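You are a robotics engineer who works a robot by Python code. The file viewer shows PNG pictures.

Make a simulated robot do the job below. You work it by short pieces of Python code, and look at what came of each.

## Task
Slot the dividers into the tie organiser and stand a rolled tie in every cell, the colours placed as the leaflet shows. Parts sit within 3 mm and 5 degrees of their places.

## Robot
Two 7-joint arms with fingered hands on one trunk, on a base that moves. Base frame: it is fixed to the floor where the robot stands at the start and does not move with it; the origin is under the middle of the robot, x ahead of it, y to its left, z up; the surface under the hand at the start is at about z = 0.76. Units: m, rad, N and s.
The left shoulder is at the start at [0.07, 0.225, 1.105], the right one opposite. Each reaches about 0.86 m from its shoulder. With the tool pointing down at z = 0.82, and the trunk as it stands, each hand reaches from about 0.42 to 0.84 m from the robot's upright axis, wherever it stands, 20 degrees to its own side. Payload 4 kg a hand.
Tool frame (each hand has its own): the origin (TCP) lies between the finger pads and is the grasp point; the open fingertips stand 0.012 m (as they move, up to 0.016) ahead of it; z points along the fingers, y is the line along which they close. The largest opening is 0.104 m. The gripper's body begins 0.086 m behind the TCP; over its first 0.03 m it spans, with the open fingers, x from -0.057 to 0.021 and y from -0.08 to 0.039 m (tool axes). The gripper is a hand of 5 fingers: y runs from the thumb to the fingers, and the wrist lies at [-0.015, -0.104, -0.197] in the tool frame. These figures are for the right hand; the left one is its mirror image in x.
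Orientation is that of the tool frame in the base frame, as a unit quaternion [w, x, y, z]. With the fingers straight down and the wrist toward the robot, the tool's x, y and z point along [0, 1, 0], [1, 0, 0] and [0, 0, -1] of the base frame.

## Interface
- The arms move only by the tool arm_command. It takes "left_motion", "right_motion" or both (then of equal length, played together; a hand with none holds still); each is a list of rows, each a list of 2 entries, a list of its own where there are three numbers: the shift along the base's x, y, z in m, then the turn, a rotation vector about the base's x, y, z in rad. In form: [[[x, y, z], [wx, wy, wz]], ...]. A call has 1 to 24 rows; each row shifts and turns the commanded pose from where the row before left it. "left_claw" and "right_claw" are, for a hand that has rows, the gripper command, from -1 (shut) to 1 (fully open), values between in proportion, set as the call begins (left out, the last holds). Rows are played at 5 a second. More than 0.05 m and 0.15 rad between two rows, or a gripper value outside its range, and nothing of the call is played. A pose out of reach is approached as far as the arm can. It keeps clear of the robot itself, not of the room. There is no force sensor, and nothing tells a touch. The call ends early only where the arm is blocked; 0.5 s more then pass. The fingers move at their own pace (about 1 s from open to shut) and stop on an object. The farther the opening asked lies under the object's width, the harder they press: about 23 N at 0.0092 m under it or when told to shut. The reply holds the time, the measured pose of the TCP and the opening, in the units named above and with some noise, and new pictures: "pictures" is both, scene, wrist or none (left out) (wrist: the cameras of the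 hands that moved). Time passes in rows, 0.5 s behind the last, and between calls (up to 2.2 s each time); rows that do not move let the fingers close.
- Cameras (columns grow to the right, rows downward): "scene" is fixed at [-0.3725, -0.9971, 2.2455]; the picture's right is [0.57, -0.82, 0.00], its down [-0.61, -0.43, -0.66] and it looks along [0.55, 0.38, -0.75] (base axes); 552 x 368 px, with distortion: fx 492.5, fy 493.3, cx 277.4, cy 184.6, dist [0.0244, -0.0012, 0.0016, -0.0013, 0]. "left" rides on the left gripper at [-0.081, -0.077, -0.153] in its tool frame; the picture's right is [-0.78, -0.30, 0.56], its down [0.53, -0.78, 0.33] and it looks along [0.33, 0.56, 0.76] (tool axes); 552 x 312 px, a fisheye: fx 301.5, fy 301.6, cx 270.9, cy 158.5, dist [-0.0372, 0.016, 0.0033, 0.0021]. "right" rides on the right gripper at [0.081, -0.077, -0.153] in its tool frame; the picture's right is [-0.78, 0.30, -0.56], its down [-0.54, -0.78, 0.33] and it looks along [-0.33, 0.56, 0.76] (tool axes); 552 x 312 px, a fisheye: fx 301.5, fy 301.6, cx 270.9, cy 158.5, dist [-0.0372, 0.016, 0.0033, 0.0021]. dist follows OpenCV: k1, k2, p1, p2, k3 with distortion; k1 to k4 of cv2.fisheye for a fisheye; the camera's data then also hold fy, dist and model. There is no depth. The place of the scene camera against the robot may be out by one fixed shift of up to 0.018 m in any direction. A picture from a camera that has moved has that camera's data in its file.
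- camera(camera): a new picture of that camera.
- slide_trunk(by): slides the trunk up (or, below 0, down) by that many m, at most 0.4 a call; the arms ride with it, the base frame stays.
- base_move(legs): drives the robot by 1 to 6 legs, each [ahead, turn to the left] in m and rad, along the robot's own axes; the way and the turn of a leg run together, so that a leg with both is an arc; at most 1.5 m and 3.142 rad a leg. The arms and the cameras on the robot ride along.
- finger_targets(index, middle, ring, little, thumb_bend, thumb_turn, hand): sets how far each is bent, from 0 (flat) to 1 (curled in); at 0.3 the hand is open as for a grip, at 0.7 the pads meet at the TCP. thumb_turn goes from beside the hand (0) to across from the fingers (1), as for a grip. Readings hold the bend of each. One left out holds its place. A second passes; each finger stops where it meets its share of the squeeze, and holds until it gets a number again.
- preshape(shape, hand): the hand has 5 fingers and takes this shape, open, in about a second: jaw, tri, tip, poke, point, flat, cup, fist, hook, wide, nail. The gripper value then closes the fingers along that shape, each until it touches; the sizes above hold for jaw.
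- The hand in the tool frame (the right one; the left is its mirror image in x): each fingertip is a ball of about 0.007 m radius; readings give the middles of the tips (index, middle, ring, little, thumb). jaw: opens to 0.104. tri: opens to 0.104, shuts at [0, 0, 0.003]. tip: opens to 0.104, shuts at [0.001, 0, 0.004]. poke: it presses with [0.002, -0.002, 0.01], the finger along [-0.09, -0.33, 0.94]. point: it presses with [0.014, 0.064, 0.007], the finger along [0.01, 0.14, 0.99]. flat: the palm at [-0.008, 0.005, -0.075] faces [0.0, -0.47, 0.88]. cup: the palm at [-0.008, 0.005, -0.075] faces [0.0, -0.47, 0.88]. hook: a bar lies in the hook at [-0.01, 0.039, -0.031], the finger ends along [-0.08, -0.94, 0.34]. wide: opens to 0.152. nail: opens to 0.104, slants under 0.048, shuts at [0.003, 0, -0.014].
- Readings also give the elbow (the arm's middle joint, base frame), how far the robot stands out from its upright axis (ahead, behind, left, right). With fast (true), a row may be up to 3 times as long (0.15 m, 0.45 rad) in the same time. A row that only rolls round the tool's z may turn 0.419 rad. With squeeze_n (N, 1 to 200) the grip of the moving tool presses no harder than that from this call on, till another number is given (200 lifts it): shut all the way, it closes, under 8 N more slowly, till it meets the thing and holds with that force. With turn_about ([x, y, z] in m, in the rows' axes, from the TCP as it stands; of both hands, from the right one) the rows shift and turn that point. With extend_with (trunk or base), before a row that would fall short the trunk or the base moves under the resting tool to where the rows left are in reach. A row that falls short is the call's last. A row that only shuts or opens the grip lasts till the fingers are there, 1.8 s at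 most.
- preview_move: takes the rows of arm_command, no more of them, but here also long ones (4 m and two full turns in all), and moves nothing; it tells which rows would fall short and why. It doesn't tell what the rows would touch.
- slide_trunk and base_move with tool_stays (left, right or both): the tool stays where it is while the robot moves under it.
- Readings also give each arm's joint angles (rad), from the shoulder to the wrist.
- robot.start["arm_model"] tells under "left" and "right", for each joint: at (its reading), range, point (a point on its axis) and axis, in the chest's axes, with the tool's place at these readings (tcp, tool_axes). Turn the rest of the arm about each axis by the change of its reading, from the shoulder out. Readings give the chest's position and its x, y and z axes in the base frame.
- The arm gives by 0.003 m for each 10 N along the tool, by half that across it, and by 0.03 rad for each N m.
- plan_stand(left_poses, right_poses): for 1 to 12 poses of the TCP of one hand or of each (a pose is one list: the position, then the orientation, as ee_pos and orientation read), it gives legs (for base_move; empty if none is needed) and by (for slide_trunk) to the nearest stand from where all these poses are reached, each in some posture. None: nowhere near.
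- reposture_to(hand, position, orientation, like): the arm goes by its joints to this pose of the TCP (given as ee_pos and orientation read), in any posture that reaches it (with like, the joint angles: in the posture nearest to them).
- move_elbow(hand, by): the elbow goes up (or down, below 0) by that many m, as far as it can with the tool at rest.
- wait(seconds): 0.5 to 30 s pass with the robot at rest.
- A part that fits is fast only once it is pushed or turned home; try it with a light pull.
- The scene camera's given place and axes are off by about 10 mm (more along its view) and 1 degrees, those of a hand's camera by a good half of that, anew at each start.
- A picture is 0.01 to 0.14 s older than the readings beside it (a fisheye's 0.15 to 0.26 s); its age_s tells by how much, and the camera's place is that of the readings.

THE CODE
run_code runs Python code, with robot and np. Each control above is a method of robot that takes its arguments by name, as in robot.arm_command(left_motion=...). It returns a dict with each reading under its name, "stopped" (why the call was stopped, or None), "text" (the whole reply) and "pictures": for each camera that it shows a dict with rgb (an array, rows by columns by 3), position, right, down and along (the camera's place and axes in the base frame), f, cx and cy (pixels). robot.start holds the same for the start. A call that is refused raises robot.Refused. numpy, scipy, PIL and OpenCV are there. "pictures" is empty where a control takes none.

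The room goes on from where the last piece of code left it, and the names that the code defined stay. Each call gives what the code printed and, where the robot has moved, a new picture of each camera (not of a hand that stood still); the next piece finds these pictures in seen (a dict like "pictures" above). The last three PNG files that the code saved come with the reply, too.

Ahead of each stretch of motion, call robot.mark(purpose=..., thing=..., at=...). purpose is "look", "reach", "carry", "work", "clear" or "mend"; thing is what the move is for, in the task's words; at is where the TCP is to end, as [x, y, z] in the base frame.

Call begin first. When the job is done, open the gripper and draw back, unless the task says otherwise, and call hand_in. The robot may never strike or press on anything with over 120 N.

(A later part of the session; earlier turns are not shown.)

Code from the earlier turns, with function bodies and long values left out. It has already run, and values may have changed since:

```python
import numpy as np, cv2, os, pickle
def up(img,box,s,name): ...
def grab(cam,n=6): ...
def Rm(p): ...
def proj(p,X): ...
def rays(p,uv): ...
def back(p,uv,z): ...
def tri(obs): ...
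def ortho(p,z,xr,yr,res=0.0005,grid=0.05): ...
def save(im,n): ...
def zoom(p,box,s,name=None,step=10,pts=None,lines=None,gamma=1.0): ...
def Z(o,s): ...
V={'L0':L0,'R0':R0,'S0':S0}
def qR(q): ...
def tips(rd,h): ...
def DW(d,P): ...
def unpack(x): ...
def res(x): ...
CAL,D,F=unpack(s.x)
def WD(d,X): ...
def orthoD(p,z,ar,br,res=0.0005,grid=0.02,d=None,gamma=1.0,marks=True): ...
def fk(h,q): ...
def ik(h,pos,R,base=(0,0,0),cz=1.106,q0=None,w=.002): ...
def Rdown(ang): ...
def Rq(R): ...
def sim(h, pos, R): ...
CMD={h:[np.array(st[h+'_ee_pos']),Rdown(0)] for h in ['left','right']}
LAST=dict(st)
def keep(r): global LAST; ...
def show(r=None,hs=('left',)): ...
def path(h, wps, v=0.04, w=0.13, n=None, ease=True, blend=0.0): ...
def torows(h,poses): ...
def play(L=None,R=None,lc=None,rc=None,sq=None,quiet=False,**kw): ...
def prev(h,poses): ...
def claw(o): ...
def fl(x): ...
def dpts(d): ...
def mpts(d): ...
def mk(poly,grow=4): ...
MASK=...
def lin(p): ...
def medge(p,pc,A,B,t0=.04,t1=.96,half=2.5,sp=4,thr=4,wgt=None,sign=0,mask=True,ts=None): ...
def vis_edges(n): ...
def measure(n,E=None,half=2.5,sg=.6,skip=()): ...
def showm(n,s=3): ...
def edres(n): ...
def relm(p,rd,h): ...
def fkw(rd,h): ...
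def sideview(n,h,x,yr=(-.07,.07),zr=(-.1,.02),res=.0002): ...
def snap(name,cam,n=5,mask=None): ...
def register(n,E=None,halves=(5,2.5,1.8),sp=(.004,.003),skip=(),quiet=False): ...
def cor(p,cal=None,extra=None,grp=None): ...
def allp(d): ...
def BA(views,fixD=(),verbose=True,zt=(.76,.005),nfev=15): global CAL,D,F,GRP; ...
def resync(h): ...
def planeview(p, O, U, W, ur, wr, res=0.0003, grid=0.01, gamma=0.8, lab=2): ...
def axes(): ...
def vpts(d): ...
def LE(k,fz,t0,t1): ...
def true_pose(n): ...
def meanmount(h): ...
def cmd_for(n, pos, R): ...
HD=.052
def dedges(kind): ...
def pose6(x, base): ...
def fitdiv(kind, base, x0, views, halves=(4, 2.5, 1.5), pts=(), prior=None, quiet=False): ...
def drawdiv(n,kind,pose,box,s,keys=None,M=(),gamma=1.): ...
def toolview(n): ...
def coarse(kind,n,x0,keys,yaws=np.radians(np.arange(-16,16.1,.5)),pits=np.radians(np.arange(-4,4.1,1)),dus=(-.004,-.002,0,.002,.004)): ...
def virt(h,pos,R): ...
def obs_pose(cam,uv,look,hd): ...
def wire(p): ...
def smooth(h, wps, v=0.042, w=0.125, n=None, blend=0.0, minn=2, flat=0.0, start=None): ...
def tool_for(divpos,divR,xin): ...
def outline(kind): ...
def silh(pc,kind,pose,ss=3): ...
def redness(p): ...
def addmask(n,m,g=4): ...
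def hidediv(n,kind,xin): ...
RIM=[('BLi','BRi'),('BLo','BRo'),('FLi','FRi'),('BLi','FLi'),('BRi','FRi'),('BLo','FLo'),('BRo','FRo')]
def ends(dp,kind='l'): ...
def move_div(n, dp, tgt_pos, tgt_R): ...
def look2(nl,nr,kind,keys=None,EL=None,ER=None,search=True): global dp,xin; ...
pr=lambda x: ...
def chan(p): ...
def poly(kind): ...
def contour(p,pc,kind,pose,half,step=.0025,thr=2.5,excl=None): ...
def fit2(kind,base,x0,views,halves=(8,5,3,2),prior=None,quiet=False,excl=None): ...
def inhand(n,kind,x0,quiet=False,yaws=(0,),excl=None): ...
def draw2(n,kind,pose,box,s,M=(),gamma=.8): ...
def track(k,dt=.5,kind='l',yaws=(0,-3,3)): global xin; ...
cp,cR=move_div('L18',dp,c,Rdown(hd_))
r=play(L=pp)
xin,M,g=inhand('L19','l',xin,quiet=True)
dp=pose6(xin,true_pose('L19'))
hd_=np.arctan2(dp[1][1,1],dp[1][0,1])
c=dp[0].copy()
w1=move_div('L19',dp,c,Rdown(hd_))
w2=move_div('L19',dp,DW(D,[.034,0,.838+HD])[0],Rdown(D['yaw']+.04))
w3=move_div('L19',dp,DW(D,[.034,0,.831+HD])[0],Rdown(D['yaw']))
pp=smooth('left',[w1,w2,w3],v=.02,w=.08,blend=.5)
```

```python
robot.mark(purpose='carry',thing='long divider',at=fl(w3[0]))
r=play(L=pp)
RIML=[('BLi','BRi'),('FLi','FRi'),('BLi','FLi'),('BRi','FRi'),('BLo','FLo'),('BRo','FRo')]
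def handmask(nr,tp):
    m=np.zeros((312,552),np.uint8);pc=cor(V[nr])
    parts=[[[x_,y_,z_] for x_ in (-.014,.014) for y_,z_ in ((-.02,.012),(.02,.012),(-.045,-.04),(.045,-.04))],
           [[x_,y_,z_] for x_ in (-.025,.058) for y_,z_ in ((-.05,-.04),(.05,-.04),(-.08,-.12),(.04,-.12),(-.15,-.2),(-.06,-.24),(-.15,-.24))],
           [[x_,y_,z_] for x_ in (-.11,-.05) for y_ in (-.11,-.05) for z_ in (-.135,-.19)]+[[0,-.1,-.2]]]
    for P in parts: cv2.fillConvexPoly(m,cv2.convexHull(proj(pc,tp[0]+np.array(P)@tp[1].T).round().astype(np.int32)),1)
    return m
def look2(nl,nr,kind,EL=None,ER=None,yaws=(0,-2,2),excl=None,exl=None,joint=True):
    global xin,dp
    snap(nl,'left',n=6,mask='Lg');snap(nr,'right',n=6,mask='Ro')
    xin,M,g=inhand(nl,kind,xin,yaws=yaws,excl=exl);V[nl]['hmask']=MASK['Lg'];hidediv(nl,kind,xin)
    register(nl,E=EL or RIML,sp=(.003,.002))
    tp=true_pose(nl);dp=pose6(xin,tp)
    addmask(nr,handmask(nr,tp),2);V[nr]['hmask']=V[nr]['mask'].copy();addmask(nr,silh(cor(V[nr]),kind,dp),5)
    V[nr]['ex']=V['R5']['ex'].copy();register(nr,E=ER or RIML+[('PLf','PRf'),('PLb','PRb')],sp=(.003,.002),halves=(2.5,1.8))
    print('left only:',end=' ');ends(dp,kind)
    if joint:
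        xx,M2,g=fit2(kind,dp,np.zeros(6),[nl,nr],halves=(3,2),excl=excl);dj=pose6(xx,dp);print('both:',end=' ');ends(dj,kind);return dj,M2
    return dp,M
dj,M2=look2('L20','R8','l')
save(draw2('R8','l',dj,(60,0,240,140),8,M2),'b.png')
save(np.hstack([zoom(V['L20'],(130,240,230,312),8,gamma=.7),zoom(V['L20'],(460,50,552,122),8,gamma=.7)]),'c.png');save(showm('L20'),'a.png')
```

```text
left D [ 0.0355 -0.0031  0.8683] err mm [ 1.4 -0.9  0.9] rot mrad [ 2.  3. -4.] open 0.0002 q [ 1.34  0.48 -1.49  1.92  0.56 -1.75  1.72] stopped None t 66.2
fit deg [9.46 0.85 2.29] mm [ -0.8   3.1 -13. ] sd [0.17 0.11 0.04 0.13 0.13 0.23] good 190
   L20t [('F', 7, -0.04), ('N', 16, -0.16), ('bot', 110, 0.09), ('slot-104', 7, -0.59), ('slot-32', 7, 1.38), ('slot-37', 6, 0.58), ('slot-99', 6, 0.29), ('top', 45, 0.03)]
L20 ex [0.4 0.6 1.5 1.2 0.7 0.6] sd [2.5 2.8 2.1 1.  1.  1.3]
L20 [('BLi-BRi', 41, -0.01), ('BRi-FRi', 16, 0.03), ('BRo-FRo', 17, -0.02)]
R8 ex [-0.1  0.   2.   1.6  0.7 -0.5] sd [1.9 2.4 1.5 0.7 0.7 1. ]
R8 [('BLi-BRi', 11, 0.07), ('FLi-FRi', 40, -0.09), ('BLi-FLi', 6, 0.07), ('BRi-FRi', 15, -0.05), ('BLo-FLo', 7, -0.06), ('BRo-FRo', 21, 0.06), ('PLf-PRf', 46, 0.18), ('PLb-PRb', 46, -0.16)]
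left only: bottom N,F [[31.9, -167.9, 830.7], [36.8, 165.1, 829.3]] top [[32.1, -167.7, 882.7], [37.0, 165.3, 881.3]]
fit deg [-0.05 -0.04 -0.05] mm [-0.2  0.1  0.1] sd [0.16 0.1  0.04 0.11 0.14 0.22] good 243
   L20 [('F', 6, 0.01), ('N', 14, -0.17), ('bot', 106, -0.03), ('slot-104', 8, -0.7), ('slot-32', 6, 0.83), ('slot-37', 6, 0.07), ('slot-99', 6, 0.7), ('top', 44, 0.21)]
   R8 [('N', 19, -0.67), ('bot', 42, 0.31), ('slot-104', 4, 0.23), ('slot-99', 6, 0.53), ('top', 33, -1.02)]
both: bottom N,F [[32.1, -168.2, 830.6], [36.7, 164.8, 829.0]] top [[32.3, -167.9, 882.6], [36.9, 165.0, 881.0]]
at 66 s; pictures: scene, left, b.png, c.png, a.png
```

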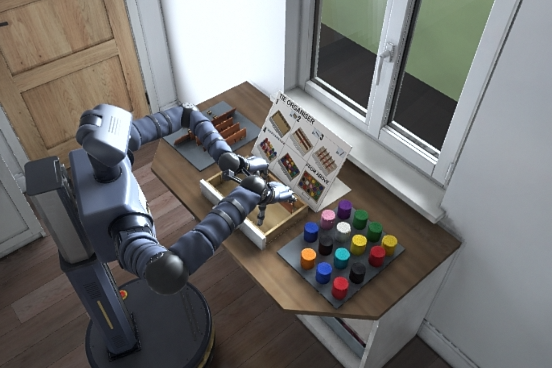

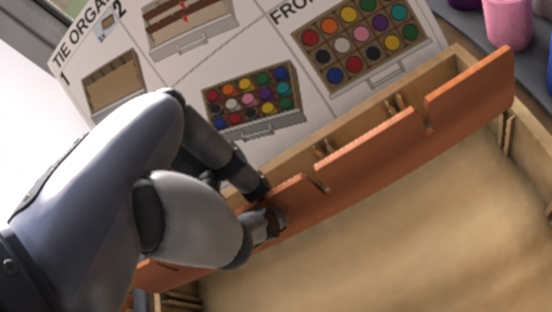

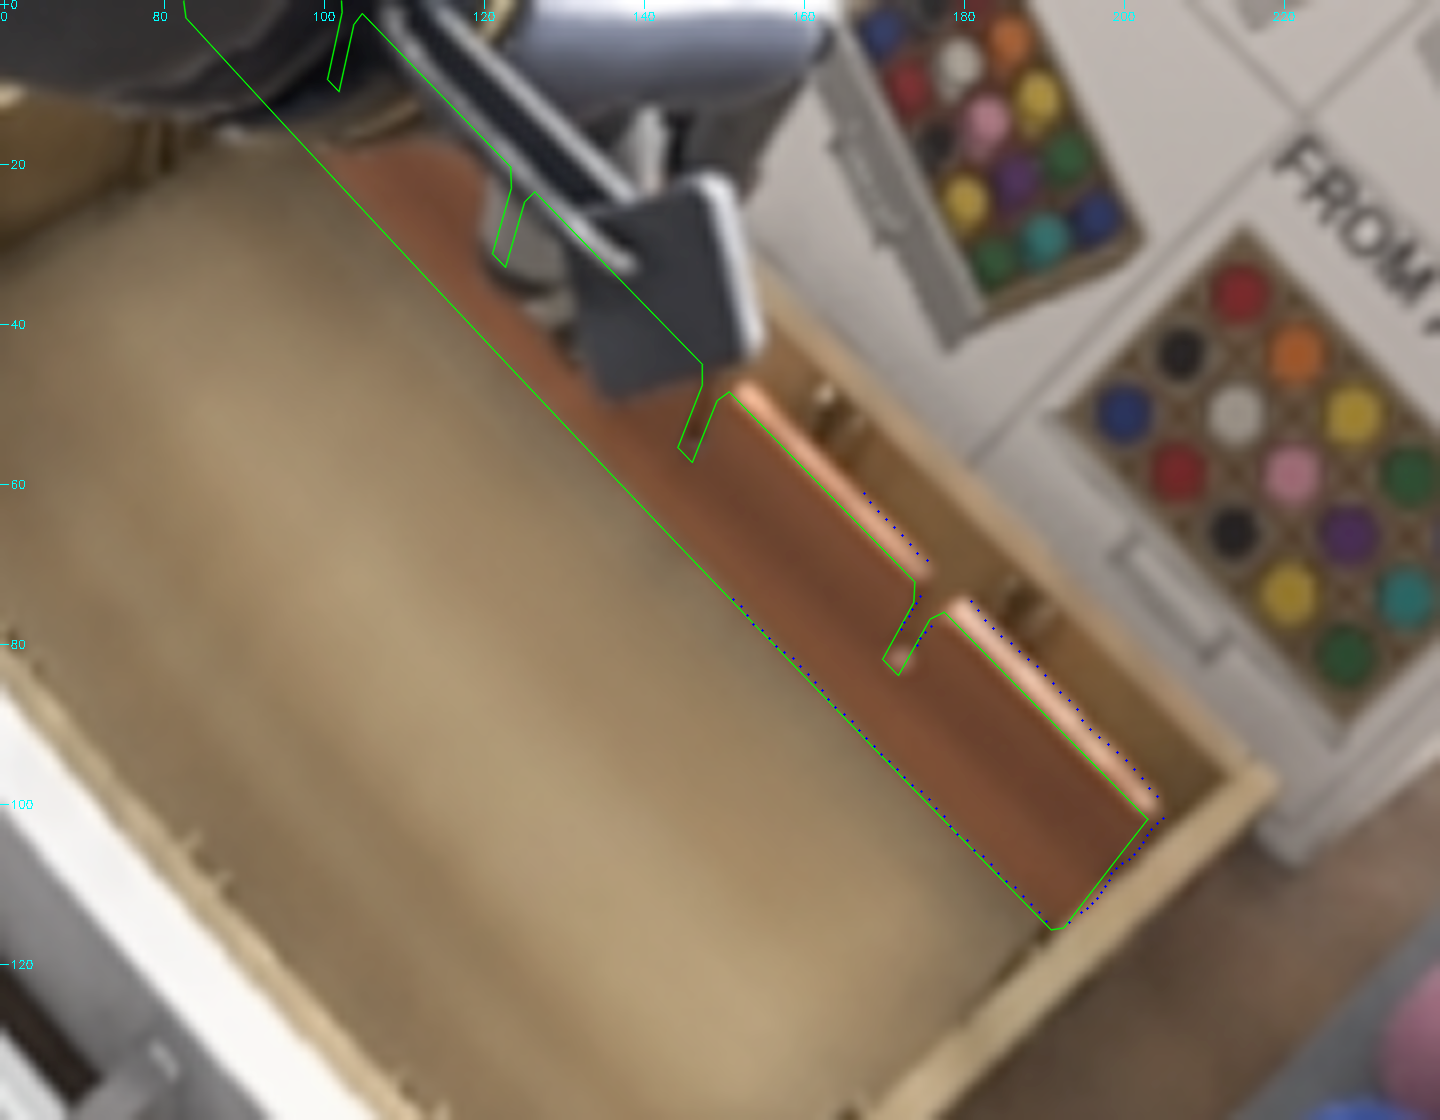

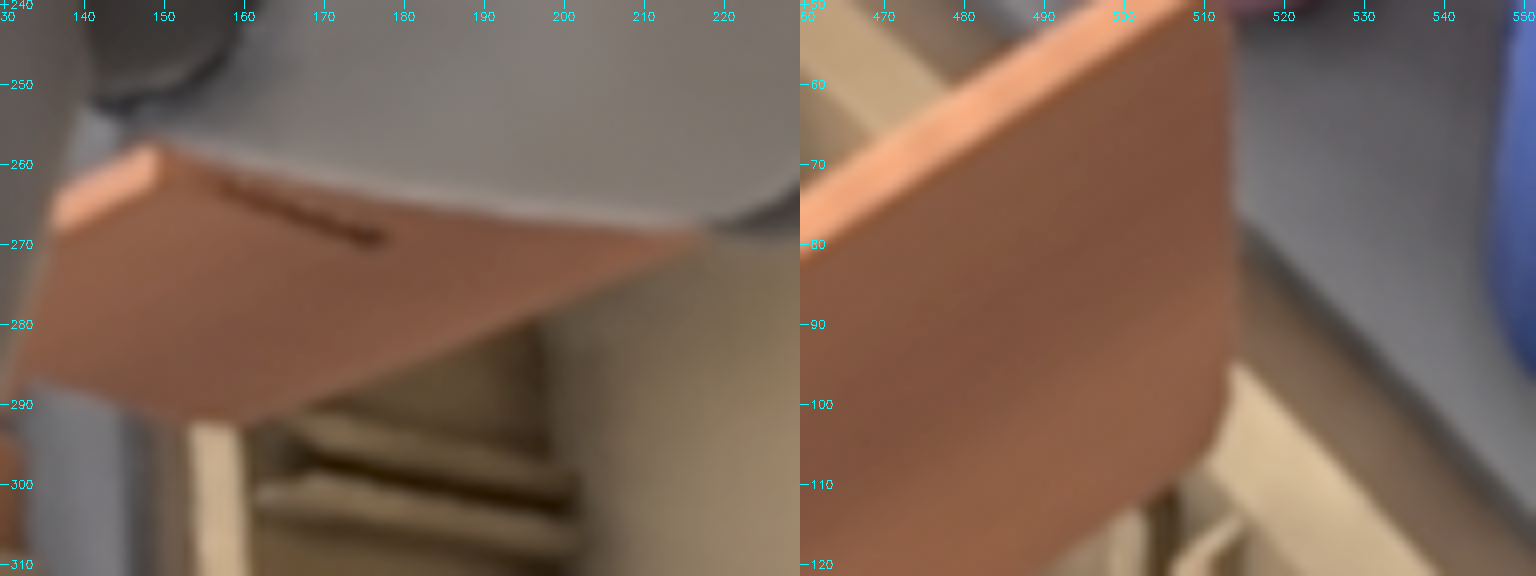

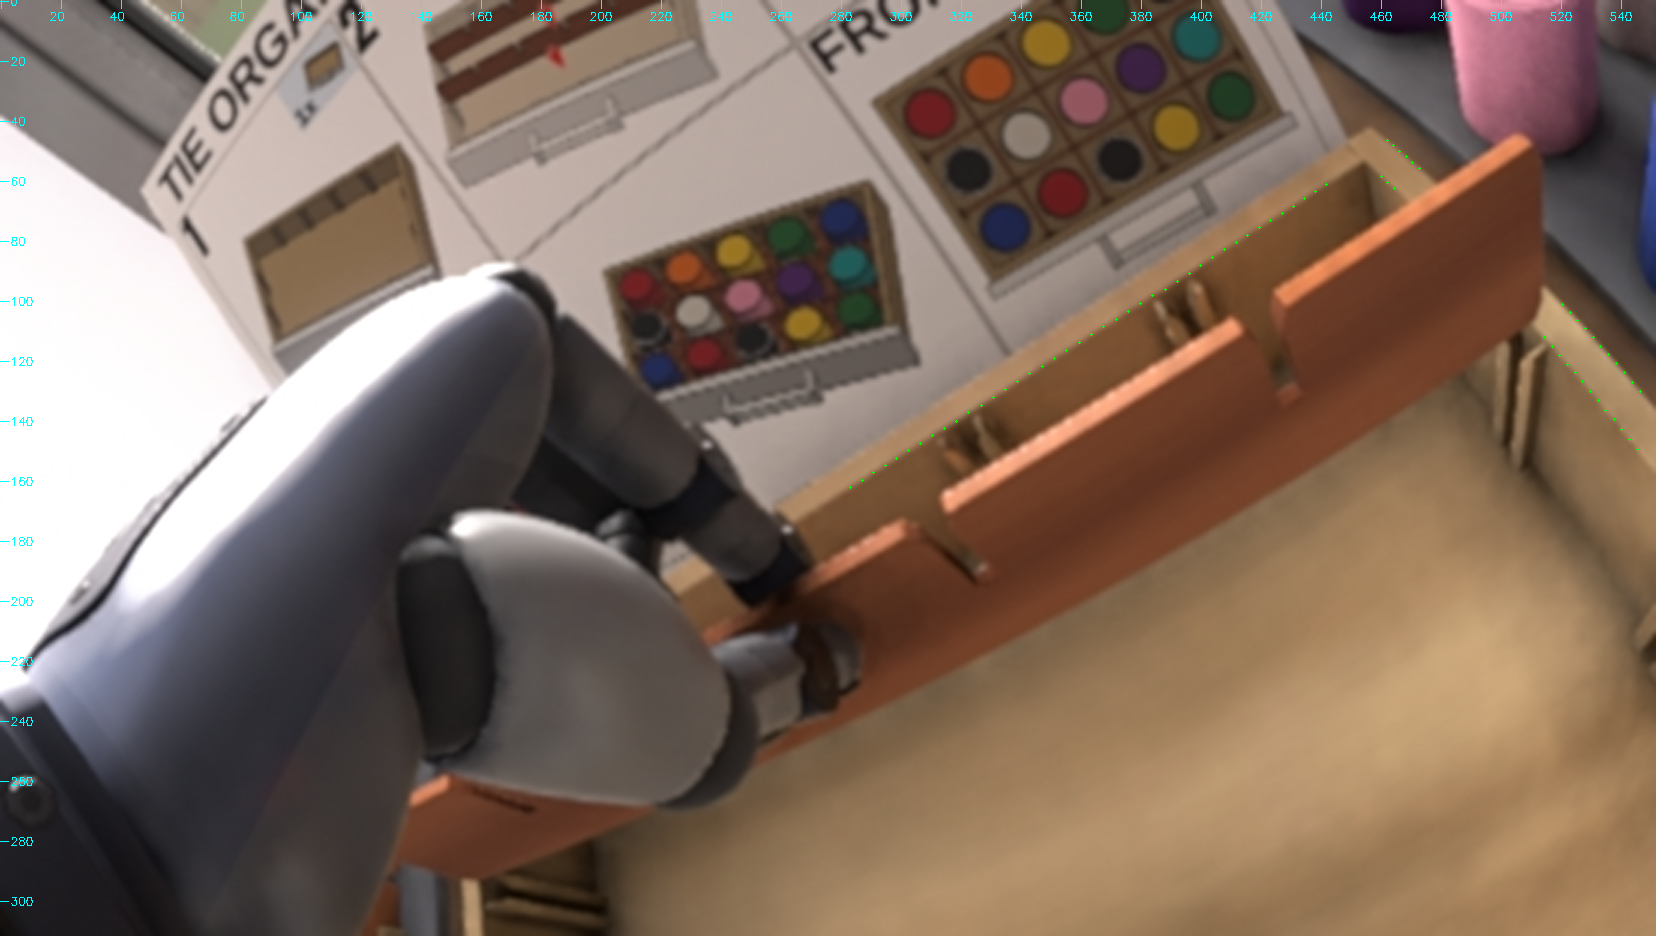

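```python
cp,cR=move_div('L20',dj,DW(D,[.0337,.0003,.8275+HD])[0],Rdown(D['yaw']))
robot.mark(purpose='carry',thing='long divider',at=fl(cp))
r=play(L=smooth('left',[(cp,cR)],n=3))
dj,M2=look2('L21','R9','l')
def grooves(n,box,s,which):
    L=[]
    for wall,c in which:
        for e in (-.0025,.0025,-.0065,.0065):
            P={'L':lambda z:(c+e,D['B']-.004,z),'R':lambda z:(c+e,-D['B']+.004,z),'B':lambda z:(D['A']-.004,c+e,z),'F':lambda z:(-D['A']+.004,c+e,z)}[wall]
            L.append((DW(D,P(.768))[0],DW(D,P(.81))[0]))
    P=allp(D);L+=[(P['BLi'],P['FLi']),(P['BRi'],P['FRi']),(P['BLi'],P['BRi']),(P['FLi'],P['FRi'])]
    return zoom(cor(V[n]),box,s,lines=L,gamma=.7)
save(np.hstack([grooves('L21',(130,230,230,312),8,[('L',.034)]),grooves('L21',(460,80,552,162),8,[('R',.034)])]),'c.png')
```

```text
left D [ 0.0338 -0.0008  0.8661] err mm [ 0.6 -0.2  1. ] rot mrad [-2.  5. -1.] open 0.0002 q [ 1.33  0.48 -1.49  1.92  0.56 -1.76  1.73] stopped None t 67.2
fit deg [9.4  0.9  2.21] mm [ -0.8   3.2 -12.7] sd [0.17 0.1  0.04 0.11 0.12 0.22] good 192
   L21t [('F', 7, -0.01), ('N', 17, 0.04), ('bot', 104, 0.08), ('slot-104', 7, -0.07), ('slot-32', 6, -0.15), ('slot-37', 3, 0.3), ('slot-99', 6, 0.06), ('top', 46, 0.0)]
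L21 ex [ 0.2 -1.  -2.4  0.4 -0.2  1.1] sd [2.5 2.8 2.1 1.  1.  1.3]
L21 [('BLi-BRi', 42, -0.01), ('BRi-FRi', 15, 0.07), ('BRo-FRo', 18, -0.08)]
R9 ex [-0.1  0.1  2.   1.5  0.6 -0.5] sd [1.9 2.4 1.5 0.7 0.7 1.1]
R9 [('BLi-BRi', 11, 0.07), ('FLi-FRi', 40, -0.09), ('BLi-FLi', 5, 0.07), ('BRi-FRi', 15, -0.04), ('BLo-FLo', 6, -0.06), ('BRo-FRo', 22, 0.05), ('PLf-PRf', 46, 0.19), ('PLb-PRb', 46, -0.16)]
left only: bottom N,F [[33.6, -166.5, 827.3], [34.1, 166.5, 827.1]] top [[33.7, -166.5, 879.3], [34.1, 166.5, 879.1]]
fit deg [-0.02 -0.06 -0.03] mm [-0.1  0.1  0.1] sd [0.16 0.1  0.04 0.09 0.13 0.2 ] good 264
   L21 [('F', 7, -0.11), ('N', 15, -0.04), ('bot', 109, 0.01), ('slot-104', 8, -0.44), ('slot-32', 6, 0.13), ('slot-37', 6, 0.12), ('slot-99', 6, 0.19), ('top', 46, 0.19)]
   R9 [('N', 19, -0.6), ('bot', 40, 0.2), ('slot-104', 3, 0.49), ('slot-99', 6, 0.56), ('top', 32, -0.8)]
both: bottom N,F [[33.8, -166.7, 827.3], [34.1, 166.3, 826.8]] top [[33.8, -166.6, 879.3], [34.1, 166.4, 878.8]]
at 67 s; pictures: scene, c.png
```

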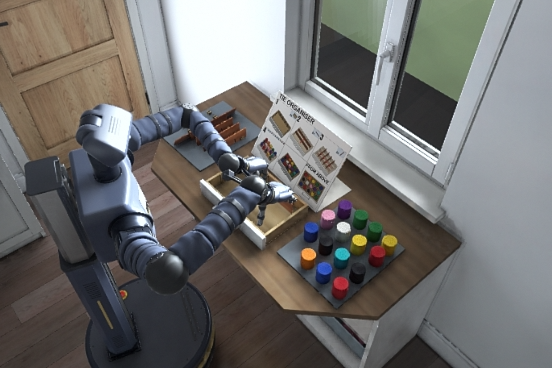

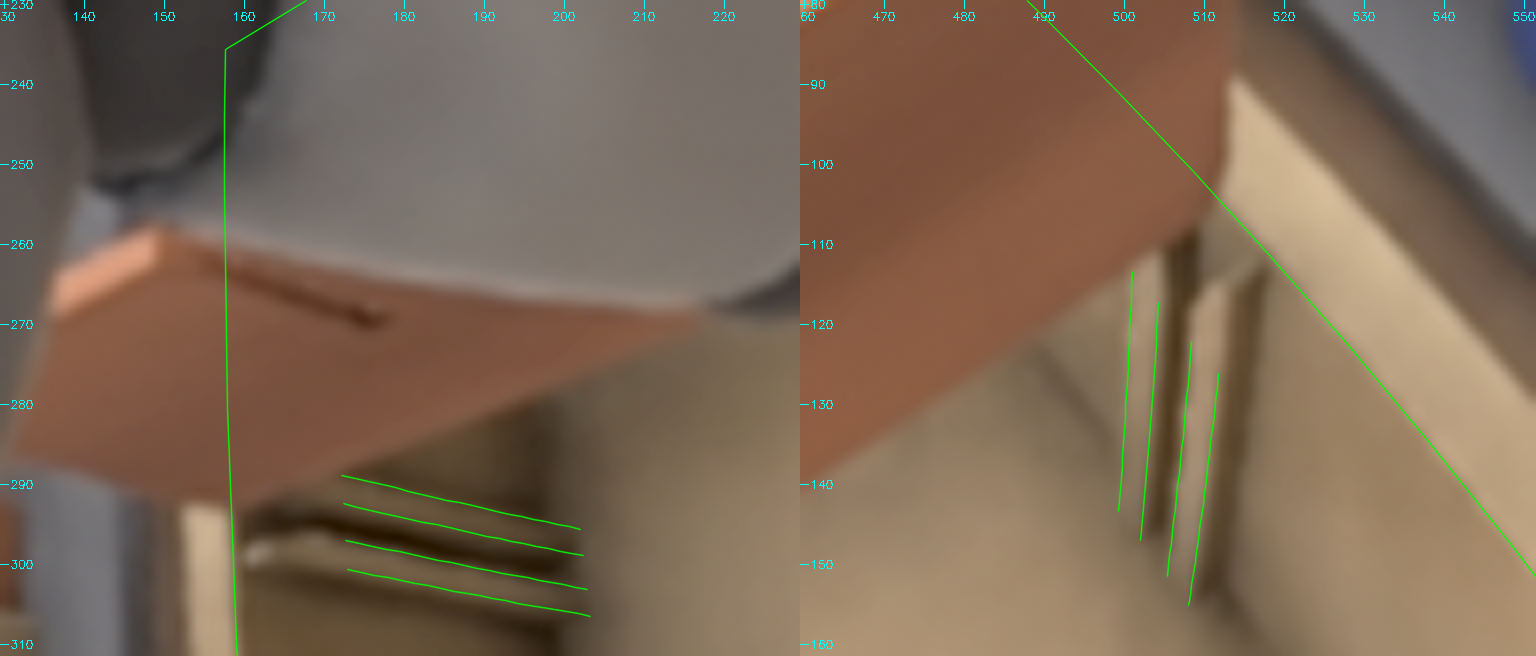

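```python
cp,cR=CMD['left']
robot.mark(purpose='carry',thing='long divider',at=fl(cp+[0,0,-.06]))
r=play(L=[(cp+[0,0,-z],cR) for z in (.002,.005,.009,.014,.02)])
dj,M2=look2('L22','R10','l')
save(np.hstack([grooves('L22',(130,230,230,312),8,[('L',.034)]),grooves('L22',(460,60,552,142),8,[('R',.034)])]),'c.png')
```

```text
left D [ 0.0321 -0.0004  0.8434] err mm [-1.   0.6 -1.7] rot mrad [-2.  5. -1.] open 0.0002 q [ 1.29  0.48 -1.52  1.91  0.52 -1.74  1.74] stopped None t 68.5
fit deg [9.37 0.82 2.2 ] mm [ -0.8   3.3 -12.3] sd [0.16 0.11 0.04 0.11 0.12 0.23] good 189
   L22t [('F', 7, 0.04), ('N', 15, -0.02), ('bot', 105, -0.0), ('slot-104', 6, -0.29), ('slot-32', 4, 0.23), ('slot-37', 5, 0.17), ('slot-99', 6, 0.09), ('top', 46, 0.0)]
L22 ex [-0.4 -1.1 -1.9  1.  -0.3  1.9] sd [2.4 2.8 2.1 1.1 1.  1.2]
L22 [('BLi-BRi', 44, -0.01), ('BRi-FRi', 21, 0.08), ('BRo-FRo', 24, -0.08)]
R10 ex [-0.1  0.1  1.9  1.5  0.8 -0.5] sd [2.  2.4 1.4 0.7 0.7 1.1]
R10 [('BLi-BRi', 11, 0.06), ('FLi-FRi', 40, -0.1), ('BLi-FLi', 4, 0.03), ('BRi-FRi', 15, -0.05), ('BLo-FLo', 4, -0.05), ('BRo-FRo', 21, 0.08), ('PLf-PRf', 46, 0.2), ('PLb-PRb', 46, -0.16)]
left only: bottom N,F [[33.4, -166.8, 808.5], [34.3, 166.2, 807.8]] top [[33.5, -166.7, 860.5], [34.4, 166.3, 859.8]]
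fit deg [ 0.03 -0.03  0.  ] mm [ 0.   0.  -0.1] sd [0.15 0.1  0.04 0.1  0.13 0.22] good 275
   L22 [('F', 7, -0.04), ('N', 15, -0.04), ('bot', 108, -0.01), ('slot-104', 7, 0.02), ('slot-32', 5, 0.66), ('slot-37', 5, 0.24), ('slot-99', 6, 0.09), ('top', 43, 0.09)]
   R10 [('N', 18, 0.14), ('bot', 40, 0.12), ('slot-104', 3, 0.86), ('slot-99', 6, 0.64), ('top', 32, -0.6)]
both: bottom N,F [[33.4, -166.8, 808.7], [34.3, 166.2, 807.8]] top [[33.5, -166.6, 860.7], [34.4, 166.4, 859.8]]
at 69 s; pictures: scene, left, c.png
```

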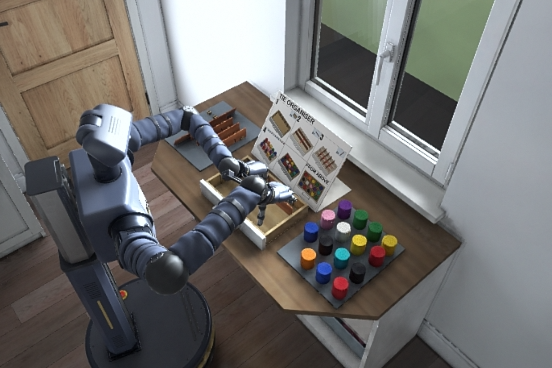

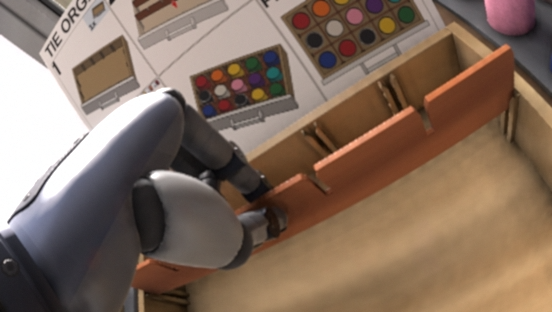

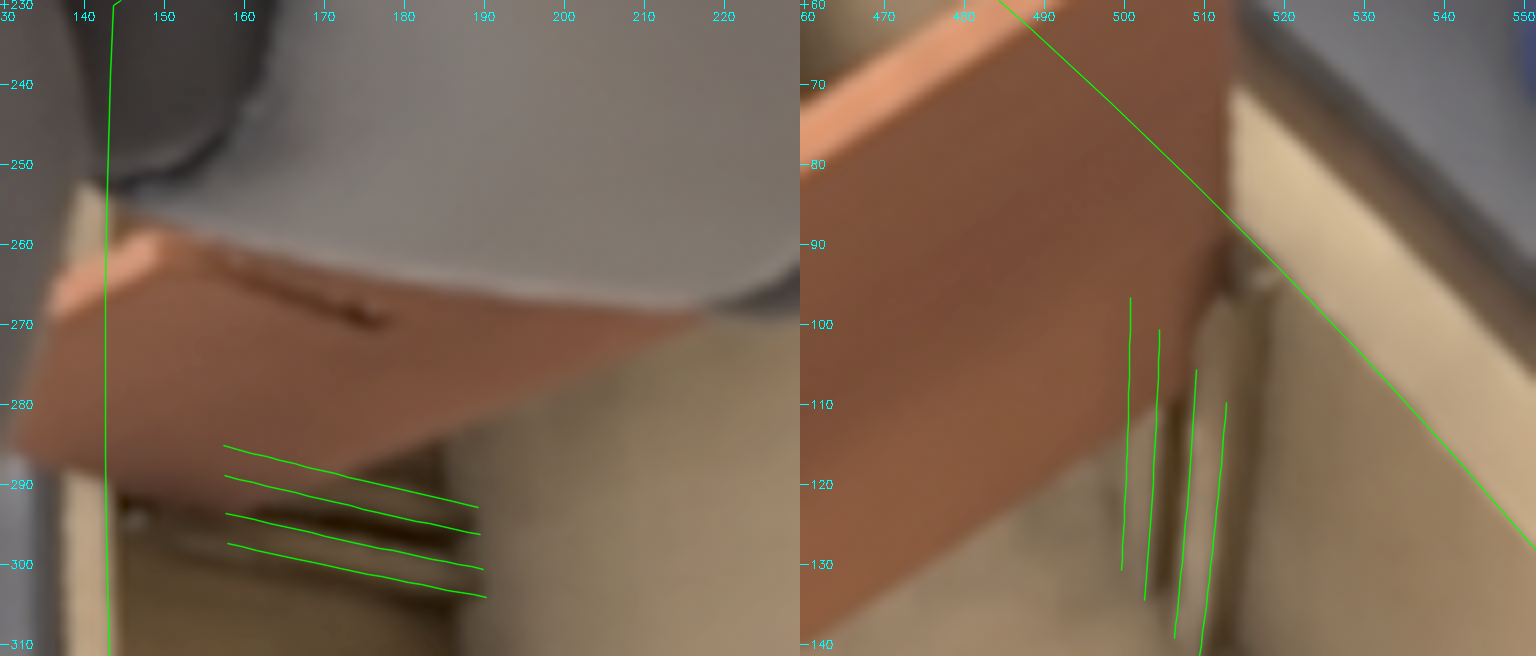

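```python
cp,cR=CMD['left']
r=play(L=[(cp+[0,0,-z],cR) for z in (.005,.013,.022,.031,.037,.041,.044)])
noends=lambda n,X,t:(t=='N')|(t=='F')
dj,M2=look2('L23','R11','l',excl=noends,exl=noends)
print(LAST['left_elbow'])
```

```text
left D [ 0.0325 -0.0007  0.8061] err mm [-0.6  0.2  5. ] rot mrad [-10.  -1.  -2.] open 0.0002 q [ 1.24  0.47 -1.57  1.87  0.44 -1.68  1.78] stopped None t 70.3
fit deg [8.22 1.13 2.18] mm [ -0.8   2.6 -13.1] sd [0.18 0.44 0.22 0.18 0.28 0.65] good 157
   L23t [('bot', 96, 0.0), ('slot-104', 8, 0.0), ('slot-32', 8, 0.26), ('slot-37', 5, 0.5), ('slot-99', 5, -0.01), ('top', 47, 0.0)]
L23 ex [ 1.6 -0.6 -1.1  0.9  0.5  0.5] sd [2.3 2.8 2.5 1.1 1.1 1. ]
L23 [('BLi-BRi', 44, -0.01), ('BRi-FRi', 33, -0.0), ('BRo-FRo', 23, 0.01)]
R11 ex [-0.2 -0.7  3.5  1.4  0.8  0.5] sd [2.6 2.5 1.4 0.7 0.8 1.3]
R11 [('BLi-BRi', 16, 0.02), ('FLi-FRi', 38, -0.06), ('BRi-FRi', 16, -0.09), ('BRo-FRo', 19, 0.1), ('PLf-PRf', 46, 0.2), ('PLb-PRb', 45, -0.17)]
left only: bottom N,F [[33.0, -166.1, 769.3], [33.0, 166.9, 769.3]] top [[31.6, -166.1, 821.2], [31.7, 166.9, 821.3]]
fit deg [-0.06  0.23 -0.2 ] mm [-0.1 -0.1 -0.1] sd [0.19 0.44 0.26 0.18 0.38 0.65] good 190
   L23 [('bot', 99, -0.08), ('slot-104', 5, 0.14), ('slot-32', 8, 0.39), ('slot-37', 5, 0.24), ('slot-99', 5, -0.06), ('top', 45, 0.09)]
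   R11 [('bot', 35, 0.4), ('slot-104', 4, 1.42), ('slot-99', 8, -0.06), ('top', 30, -1.01)]
both: bottom N,F [[33.6, -166.1, 768.7], [32.4, 166.9, 770.0]] top [[32.2, -166.3, 820.7], [31.0, 166.7, 822.0]]
[0.5993, 0.1073, 1.0062]
at 70 s; pictures: scene, left
```

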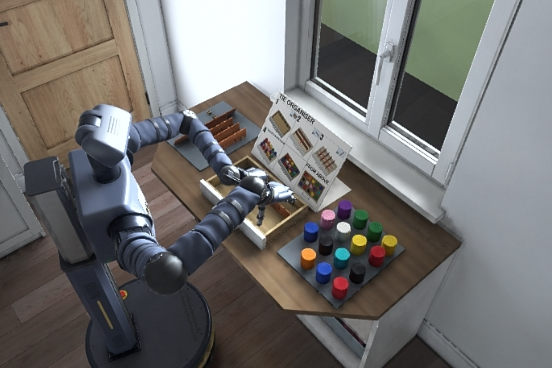

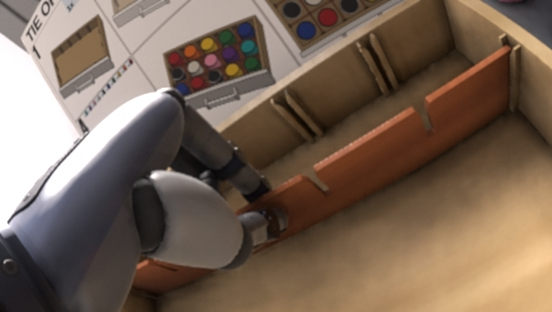

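```python
for n in ['L13','L23']:
    x,M,g=inhand(n,'l',np.array([0,0,0,0,0,-.008]) if n=='L13' else xin,quiet=True,excl=None if n=='L13' else noends)
    if n=='L13': hidediv(n,'l',x);register(n,E=RIML,sp=(.003,.002))
    ends(pose6(x,true_pose(n)))
ea,eb,ez=axes()
save(np.hstack([zoom(V['L23'],(440,20,552,130),7,gamma=.7),zoom(V['R11'],(140,50,230,160),7,gamma=.7)]),'c.png')
save(planeview(cor(V['L23']),DW(D,[0,-D['B']+.004,0])[0],-ea,ez,(-.11,.01),(.755,.84),res=.00012),'b.png')
```

```text
L13 ex [-1.8 -0.4 -2.1 -4.6 -0.6  0.4] sd [2.5 2.9 2.3 0.9 0.9 1.2]
L13 [('BLi-BRi', 34, 0.02), ('BRi-FRi', 20, 0.24), ('BRo-FRo', 15, -0.3)]
bottom N,F [[81.5, -158.0, 765.2], [-29.3, 156.0, 764.1]] top [[81.0, -158.0, 817.2], [-29.8, 156.0, 816.1]]
bottom N,F [[32.9, -166.1, 769.3], [33.0, 166.9, 769.3]] top [[31.6, -166.1, 821.3], [31.6, 166.9, 821.3]]
at 70 s; pictures: c.png, b.png
```

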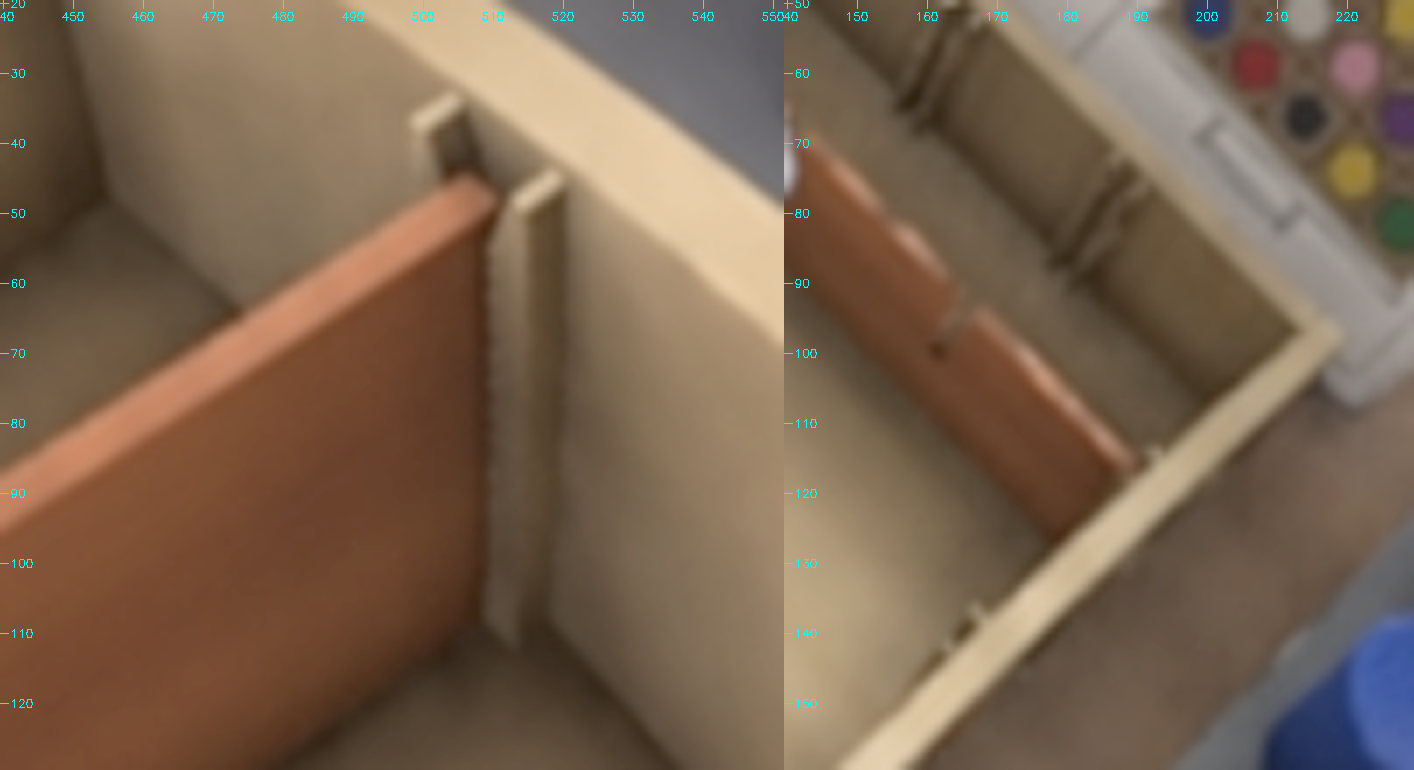

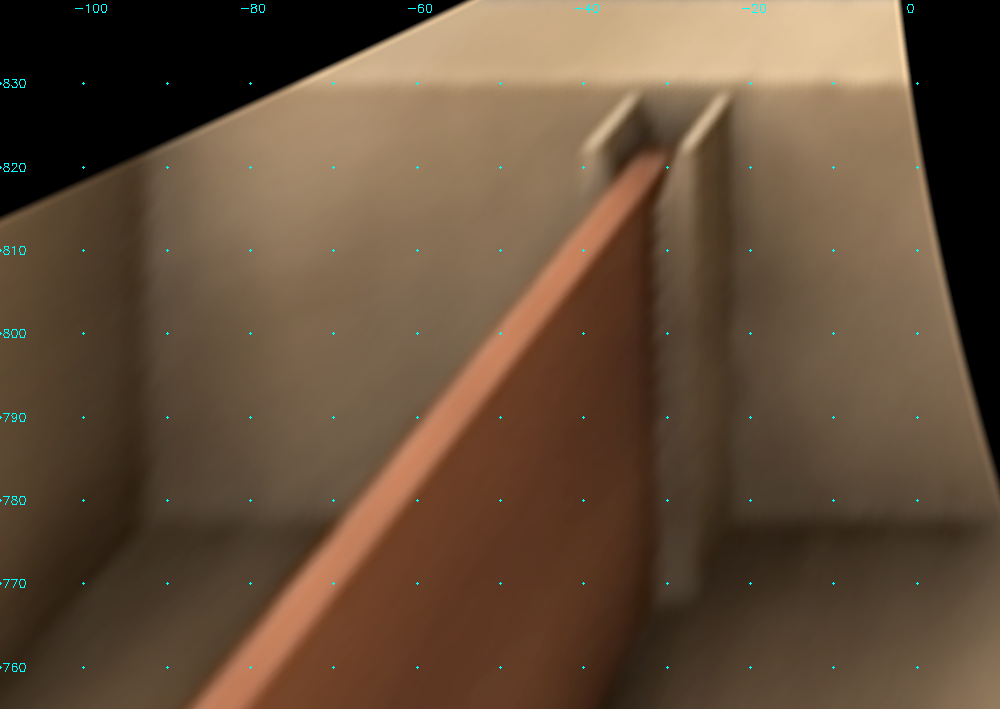

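```python
cp,cR=CMD['left']
robot.mark(purpose='work',thing='long divider',at=fl(cp+[0,0,.007]))
r=play(L=[(cp+[0,0,z],cR) for z in (.003,.007)])
dj,M2=look2('L24','R12','l',excl=noends,exl=noends,joint=False)
save(np.hstack([zoom(V['L23'],(460,20,552,130),7,gamma=.7),zoom(V['L24'],(460,20,552,130),7,gamma=.7)]),'c.png')
```

```text
left D [0.0337 0.0002 0.8083] err mm [0.7 0.8 0.2] rot mrad [-2.  5. -2.] open 0.0002 q [ 1.24  0.48 -1.56  1.87  0.45 -1.68  1.78] stopped None t 71.0
fit deg [8.17 1.34 1.93] mm [ -0.9   2.3 -13.1] sd [0.2  0.48 0.24 0.19 0.3  0.69] good 159
   L24t [('bot', 101, 0.02), ('slot-104', 6, 0.1), ('slot-32', 8, 0.38), ('slot-37', 5, 0.39), ('slot-99', 5, 0.25), ('top', 47, 0.02)]
L24 ex [ 0.  -1.1 -1.3  0.7  0.1  0.9] sd [2.3 2.8 2.5 1.1 1.1 1. ]
L24 [('BLi-BRi', 43, -0.01), ('BRi-FRi', 33, 0.01), ('BRo-FRo', 23, -0.01)]
R12 ex [0.3 0.  4.6 0.1 1.8 0.2] sd [2.6 2.5 1.4 0.7 0.8 1.3]
R12 [('BLi-BRi', 16, 0.01), ('FLi-FRi', 40, -0.08), ('BRi-FRi', 15, -0.09), ('BRo-FRo', 21, 0.12), ('PLf-PRf', 46, 0.2), ('PLb-PRb', 46, -0.12)]
left only: bottom N,F [[33.1, -165.7, 769.0], [31.8, 167.3, 771.0]] top [[32.1, -166.1, 821.0], [30.8, 166.9, 823.0]]
at 71 s; pictures: scene, c.png
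```

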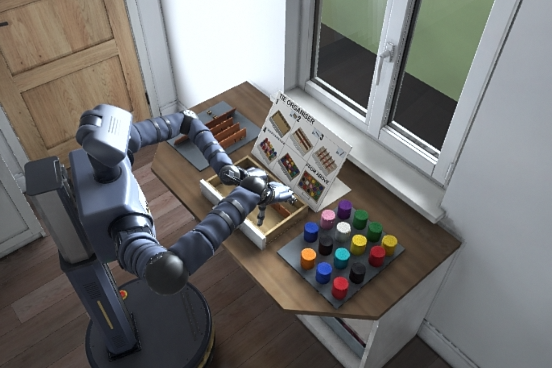

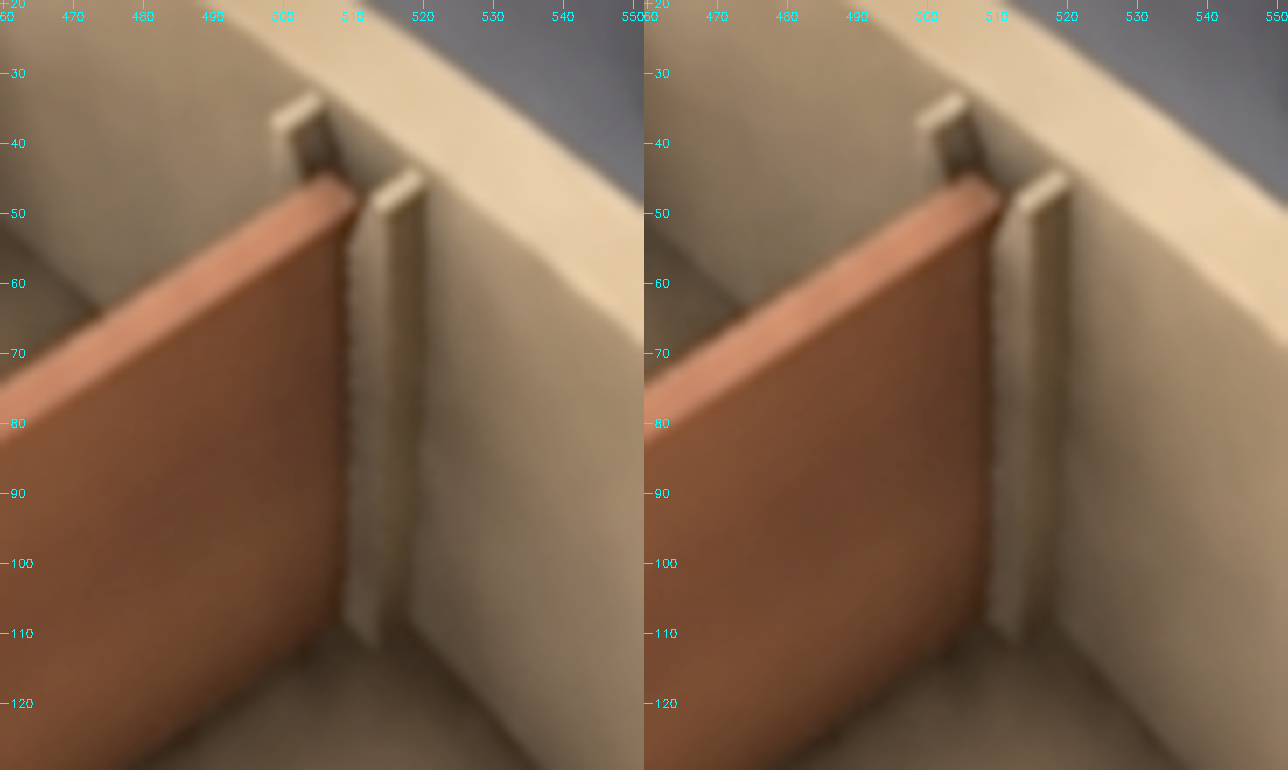

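```python
cp,cR=CMD['left']
r=play(L=[(cp+[0,0,z],cR) for z in (.0015,.003)])
dj,M2=look2('L25','R13','l',excl=noends,exl=noends,joint=False)
save(np.hstack([zoom(V['L24'],(460,20,552,130),7,gamma=.7),zoom(V['L25'],(460,20,552,130),7,gamma=.7)]),'c.png')
```

```text
left D [ 0.0323 -0.001   0.8095] err mm [-0.9 -0.  -1.6] rot mrad [-2.  5. -2.] open 0.0002 q [ 1.24  0.47 -1.56  1.87  0.46 -1.69  1.78] stopped None t 71.9
fit deg [7.84 0.8  1.86] mm [ -0.8   1.9 -13. ] sd [0.19 0.43 0.23 0.18 0.31 0.66] good 164
   L25t [('bot', 106, 0.0), ('slot-104', 4, 0.26), ('slot-32', 8, 0.49), ('slot-37', 5, 0.38), ('slot-99', 5, 0.21), ('top', 49, 0.01)]
L25 ex [ 1.2 -0.3 -0.5  1.   2.1 -0.9] sd [2.3 2.8 2.4 1.1 1.1 1. ]
L25 [('BLi-BRi', 43, -0.01), ('BRi-FRi', 30, 0.03), ('BRo-FRo', 24, -0.01)]
R13 ex [ 0.2  0.4  4.1  0.7  1.7 -0.3] sd [2.6 2.5 1.4 0.7 0.8 1.3]
R13 [('BLi-BRi', 16, 0.04), ('FLi-FRi', 40, -0.1), ('BRi-FRi', 16, -0.08), ('BRo-FRo', 20, 0.1), ('PLf-PRf', 46, 0.2), ('PLb-PRb', 46, -0.14)]
left only: bottom N,F [[33.5, -165.9, 772.2], [31.7, 167.1, 772.0]] top [[32.2, -165.9, 824.2], [30.4, 167.1, 824.0]]
at 72 s; pictures: scene, c.png
```

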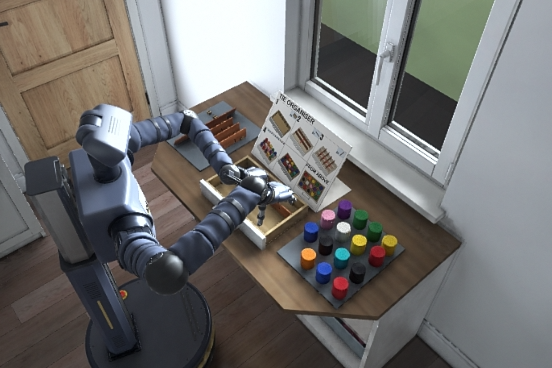

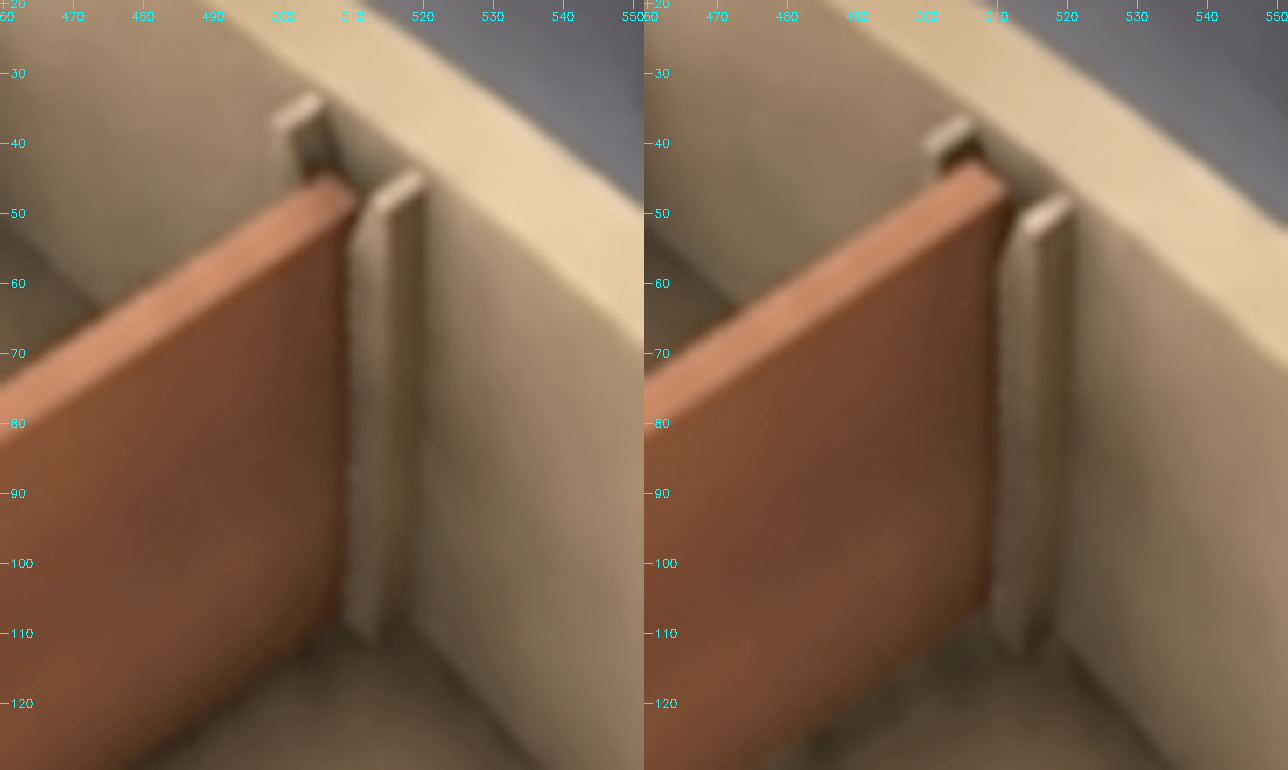

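```python
cp,cR=CMD['left']
robot.mark(purpose='work',thing='long divider',at=fl(cp+[0,0,-.006]))
r=play(L=[(cp+[0,0,-z],cR) for z in (.003,.006)])
cp,cR=CMD['left'];yw=D['yaw']
robot.mark(purpose='clear',thing='long divider',at=fl(cp+[0,0,.06]))
r=play(L=[(cp+[0,0,.001],cR),(cp+[0,0,.002],cR)],lc=claw(.024))
snap('L26','left',mask='Lg')
tgt=DW(D,[-.012,.4645,.858])[0];Rt=Rdown(yw-np.pi/2)
robot.mark(purpose='mend',thing='long divider',at=fl(tgt))
pp=smooth('left',[(cp+[0,0,.05],cR),(DW(D,[.025,.05,.885])[0],Rdown(yw-.15)),(DW(D,[-.01,.42,.88])[0],Rdown(yw-1.45)),(tgt,Rt)],v=.046,w=.14,blend=.7,flat=.45);print(len(pp),prev('left',pp))
r=play(L=pp)
snap('L27','left',mask='Lc');snap('R14','right',mask='Ro')
zoom(V['L27'],(0,0,552,312),3,'a.png',step=20);zoom(V['R14'],(0,0,280,210),5,'b.png',step=20)
```

```text
left D [ 0.033  -0.0007  0.8071] err mm [-0.1  0.1  2. ] rot mrad [-4.  4. -1.] open 0.0002 q [ 1.24  0.47 -1.56  1.87  0.45 -1.68  1.78] stopped None t 72.6
left D [ 0.0344 -0.0002  0.8075] err mm [1.3 0.3 0.4] rot mrad [-2.  5. -2.] open 0.0066 q [ 1.25  0.47 -1.58  1.87  0.47 -1.68  1.79] stopped None t 73.5
17 every row is in reach
left fingertips at the last pose, as now bent (base frame): [[0.676, 0.218, 0.854], [0.69, 0.237, 0.912], [0.706, 0.235, 0.919], [0.717, 0.234, 0.925], [0.684, 0.252, 0.855]]
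left D [-0.0101  0.464   0.8581] err mm [ 1.7 -0.9  0.1] rot mrad [-2. -4.  4.] open 0.0265 q [ 1.26  1.74 -1.47  1.61  2.28 -1.28 -1.52] stopped None t 77.4
at 77 s; pictures: scene, left, a.png, b.png
```

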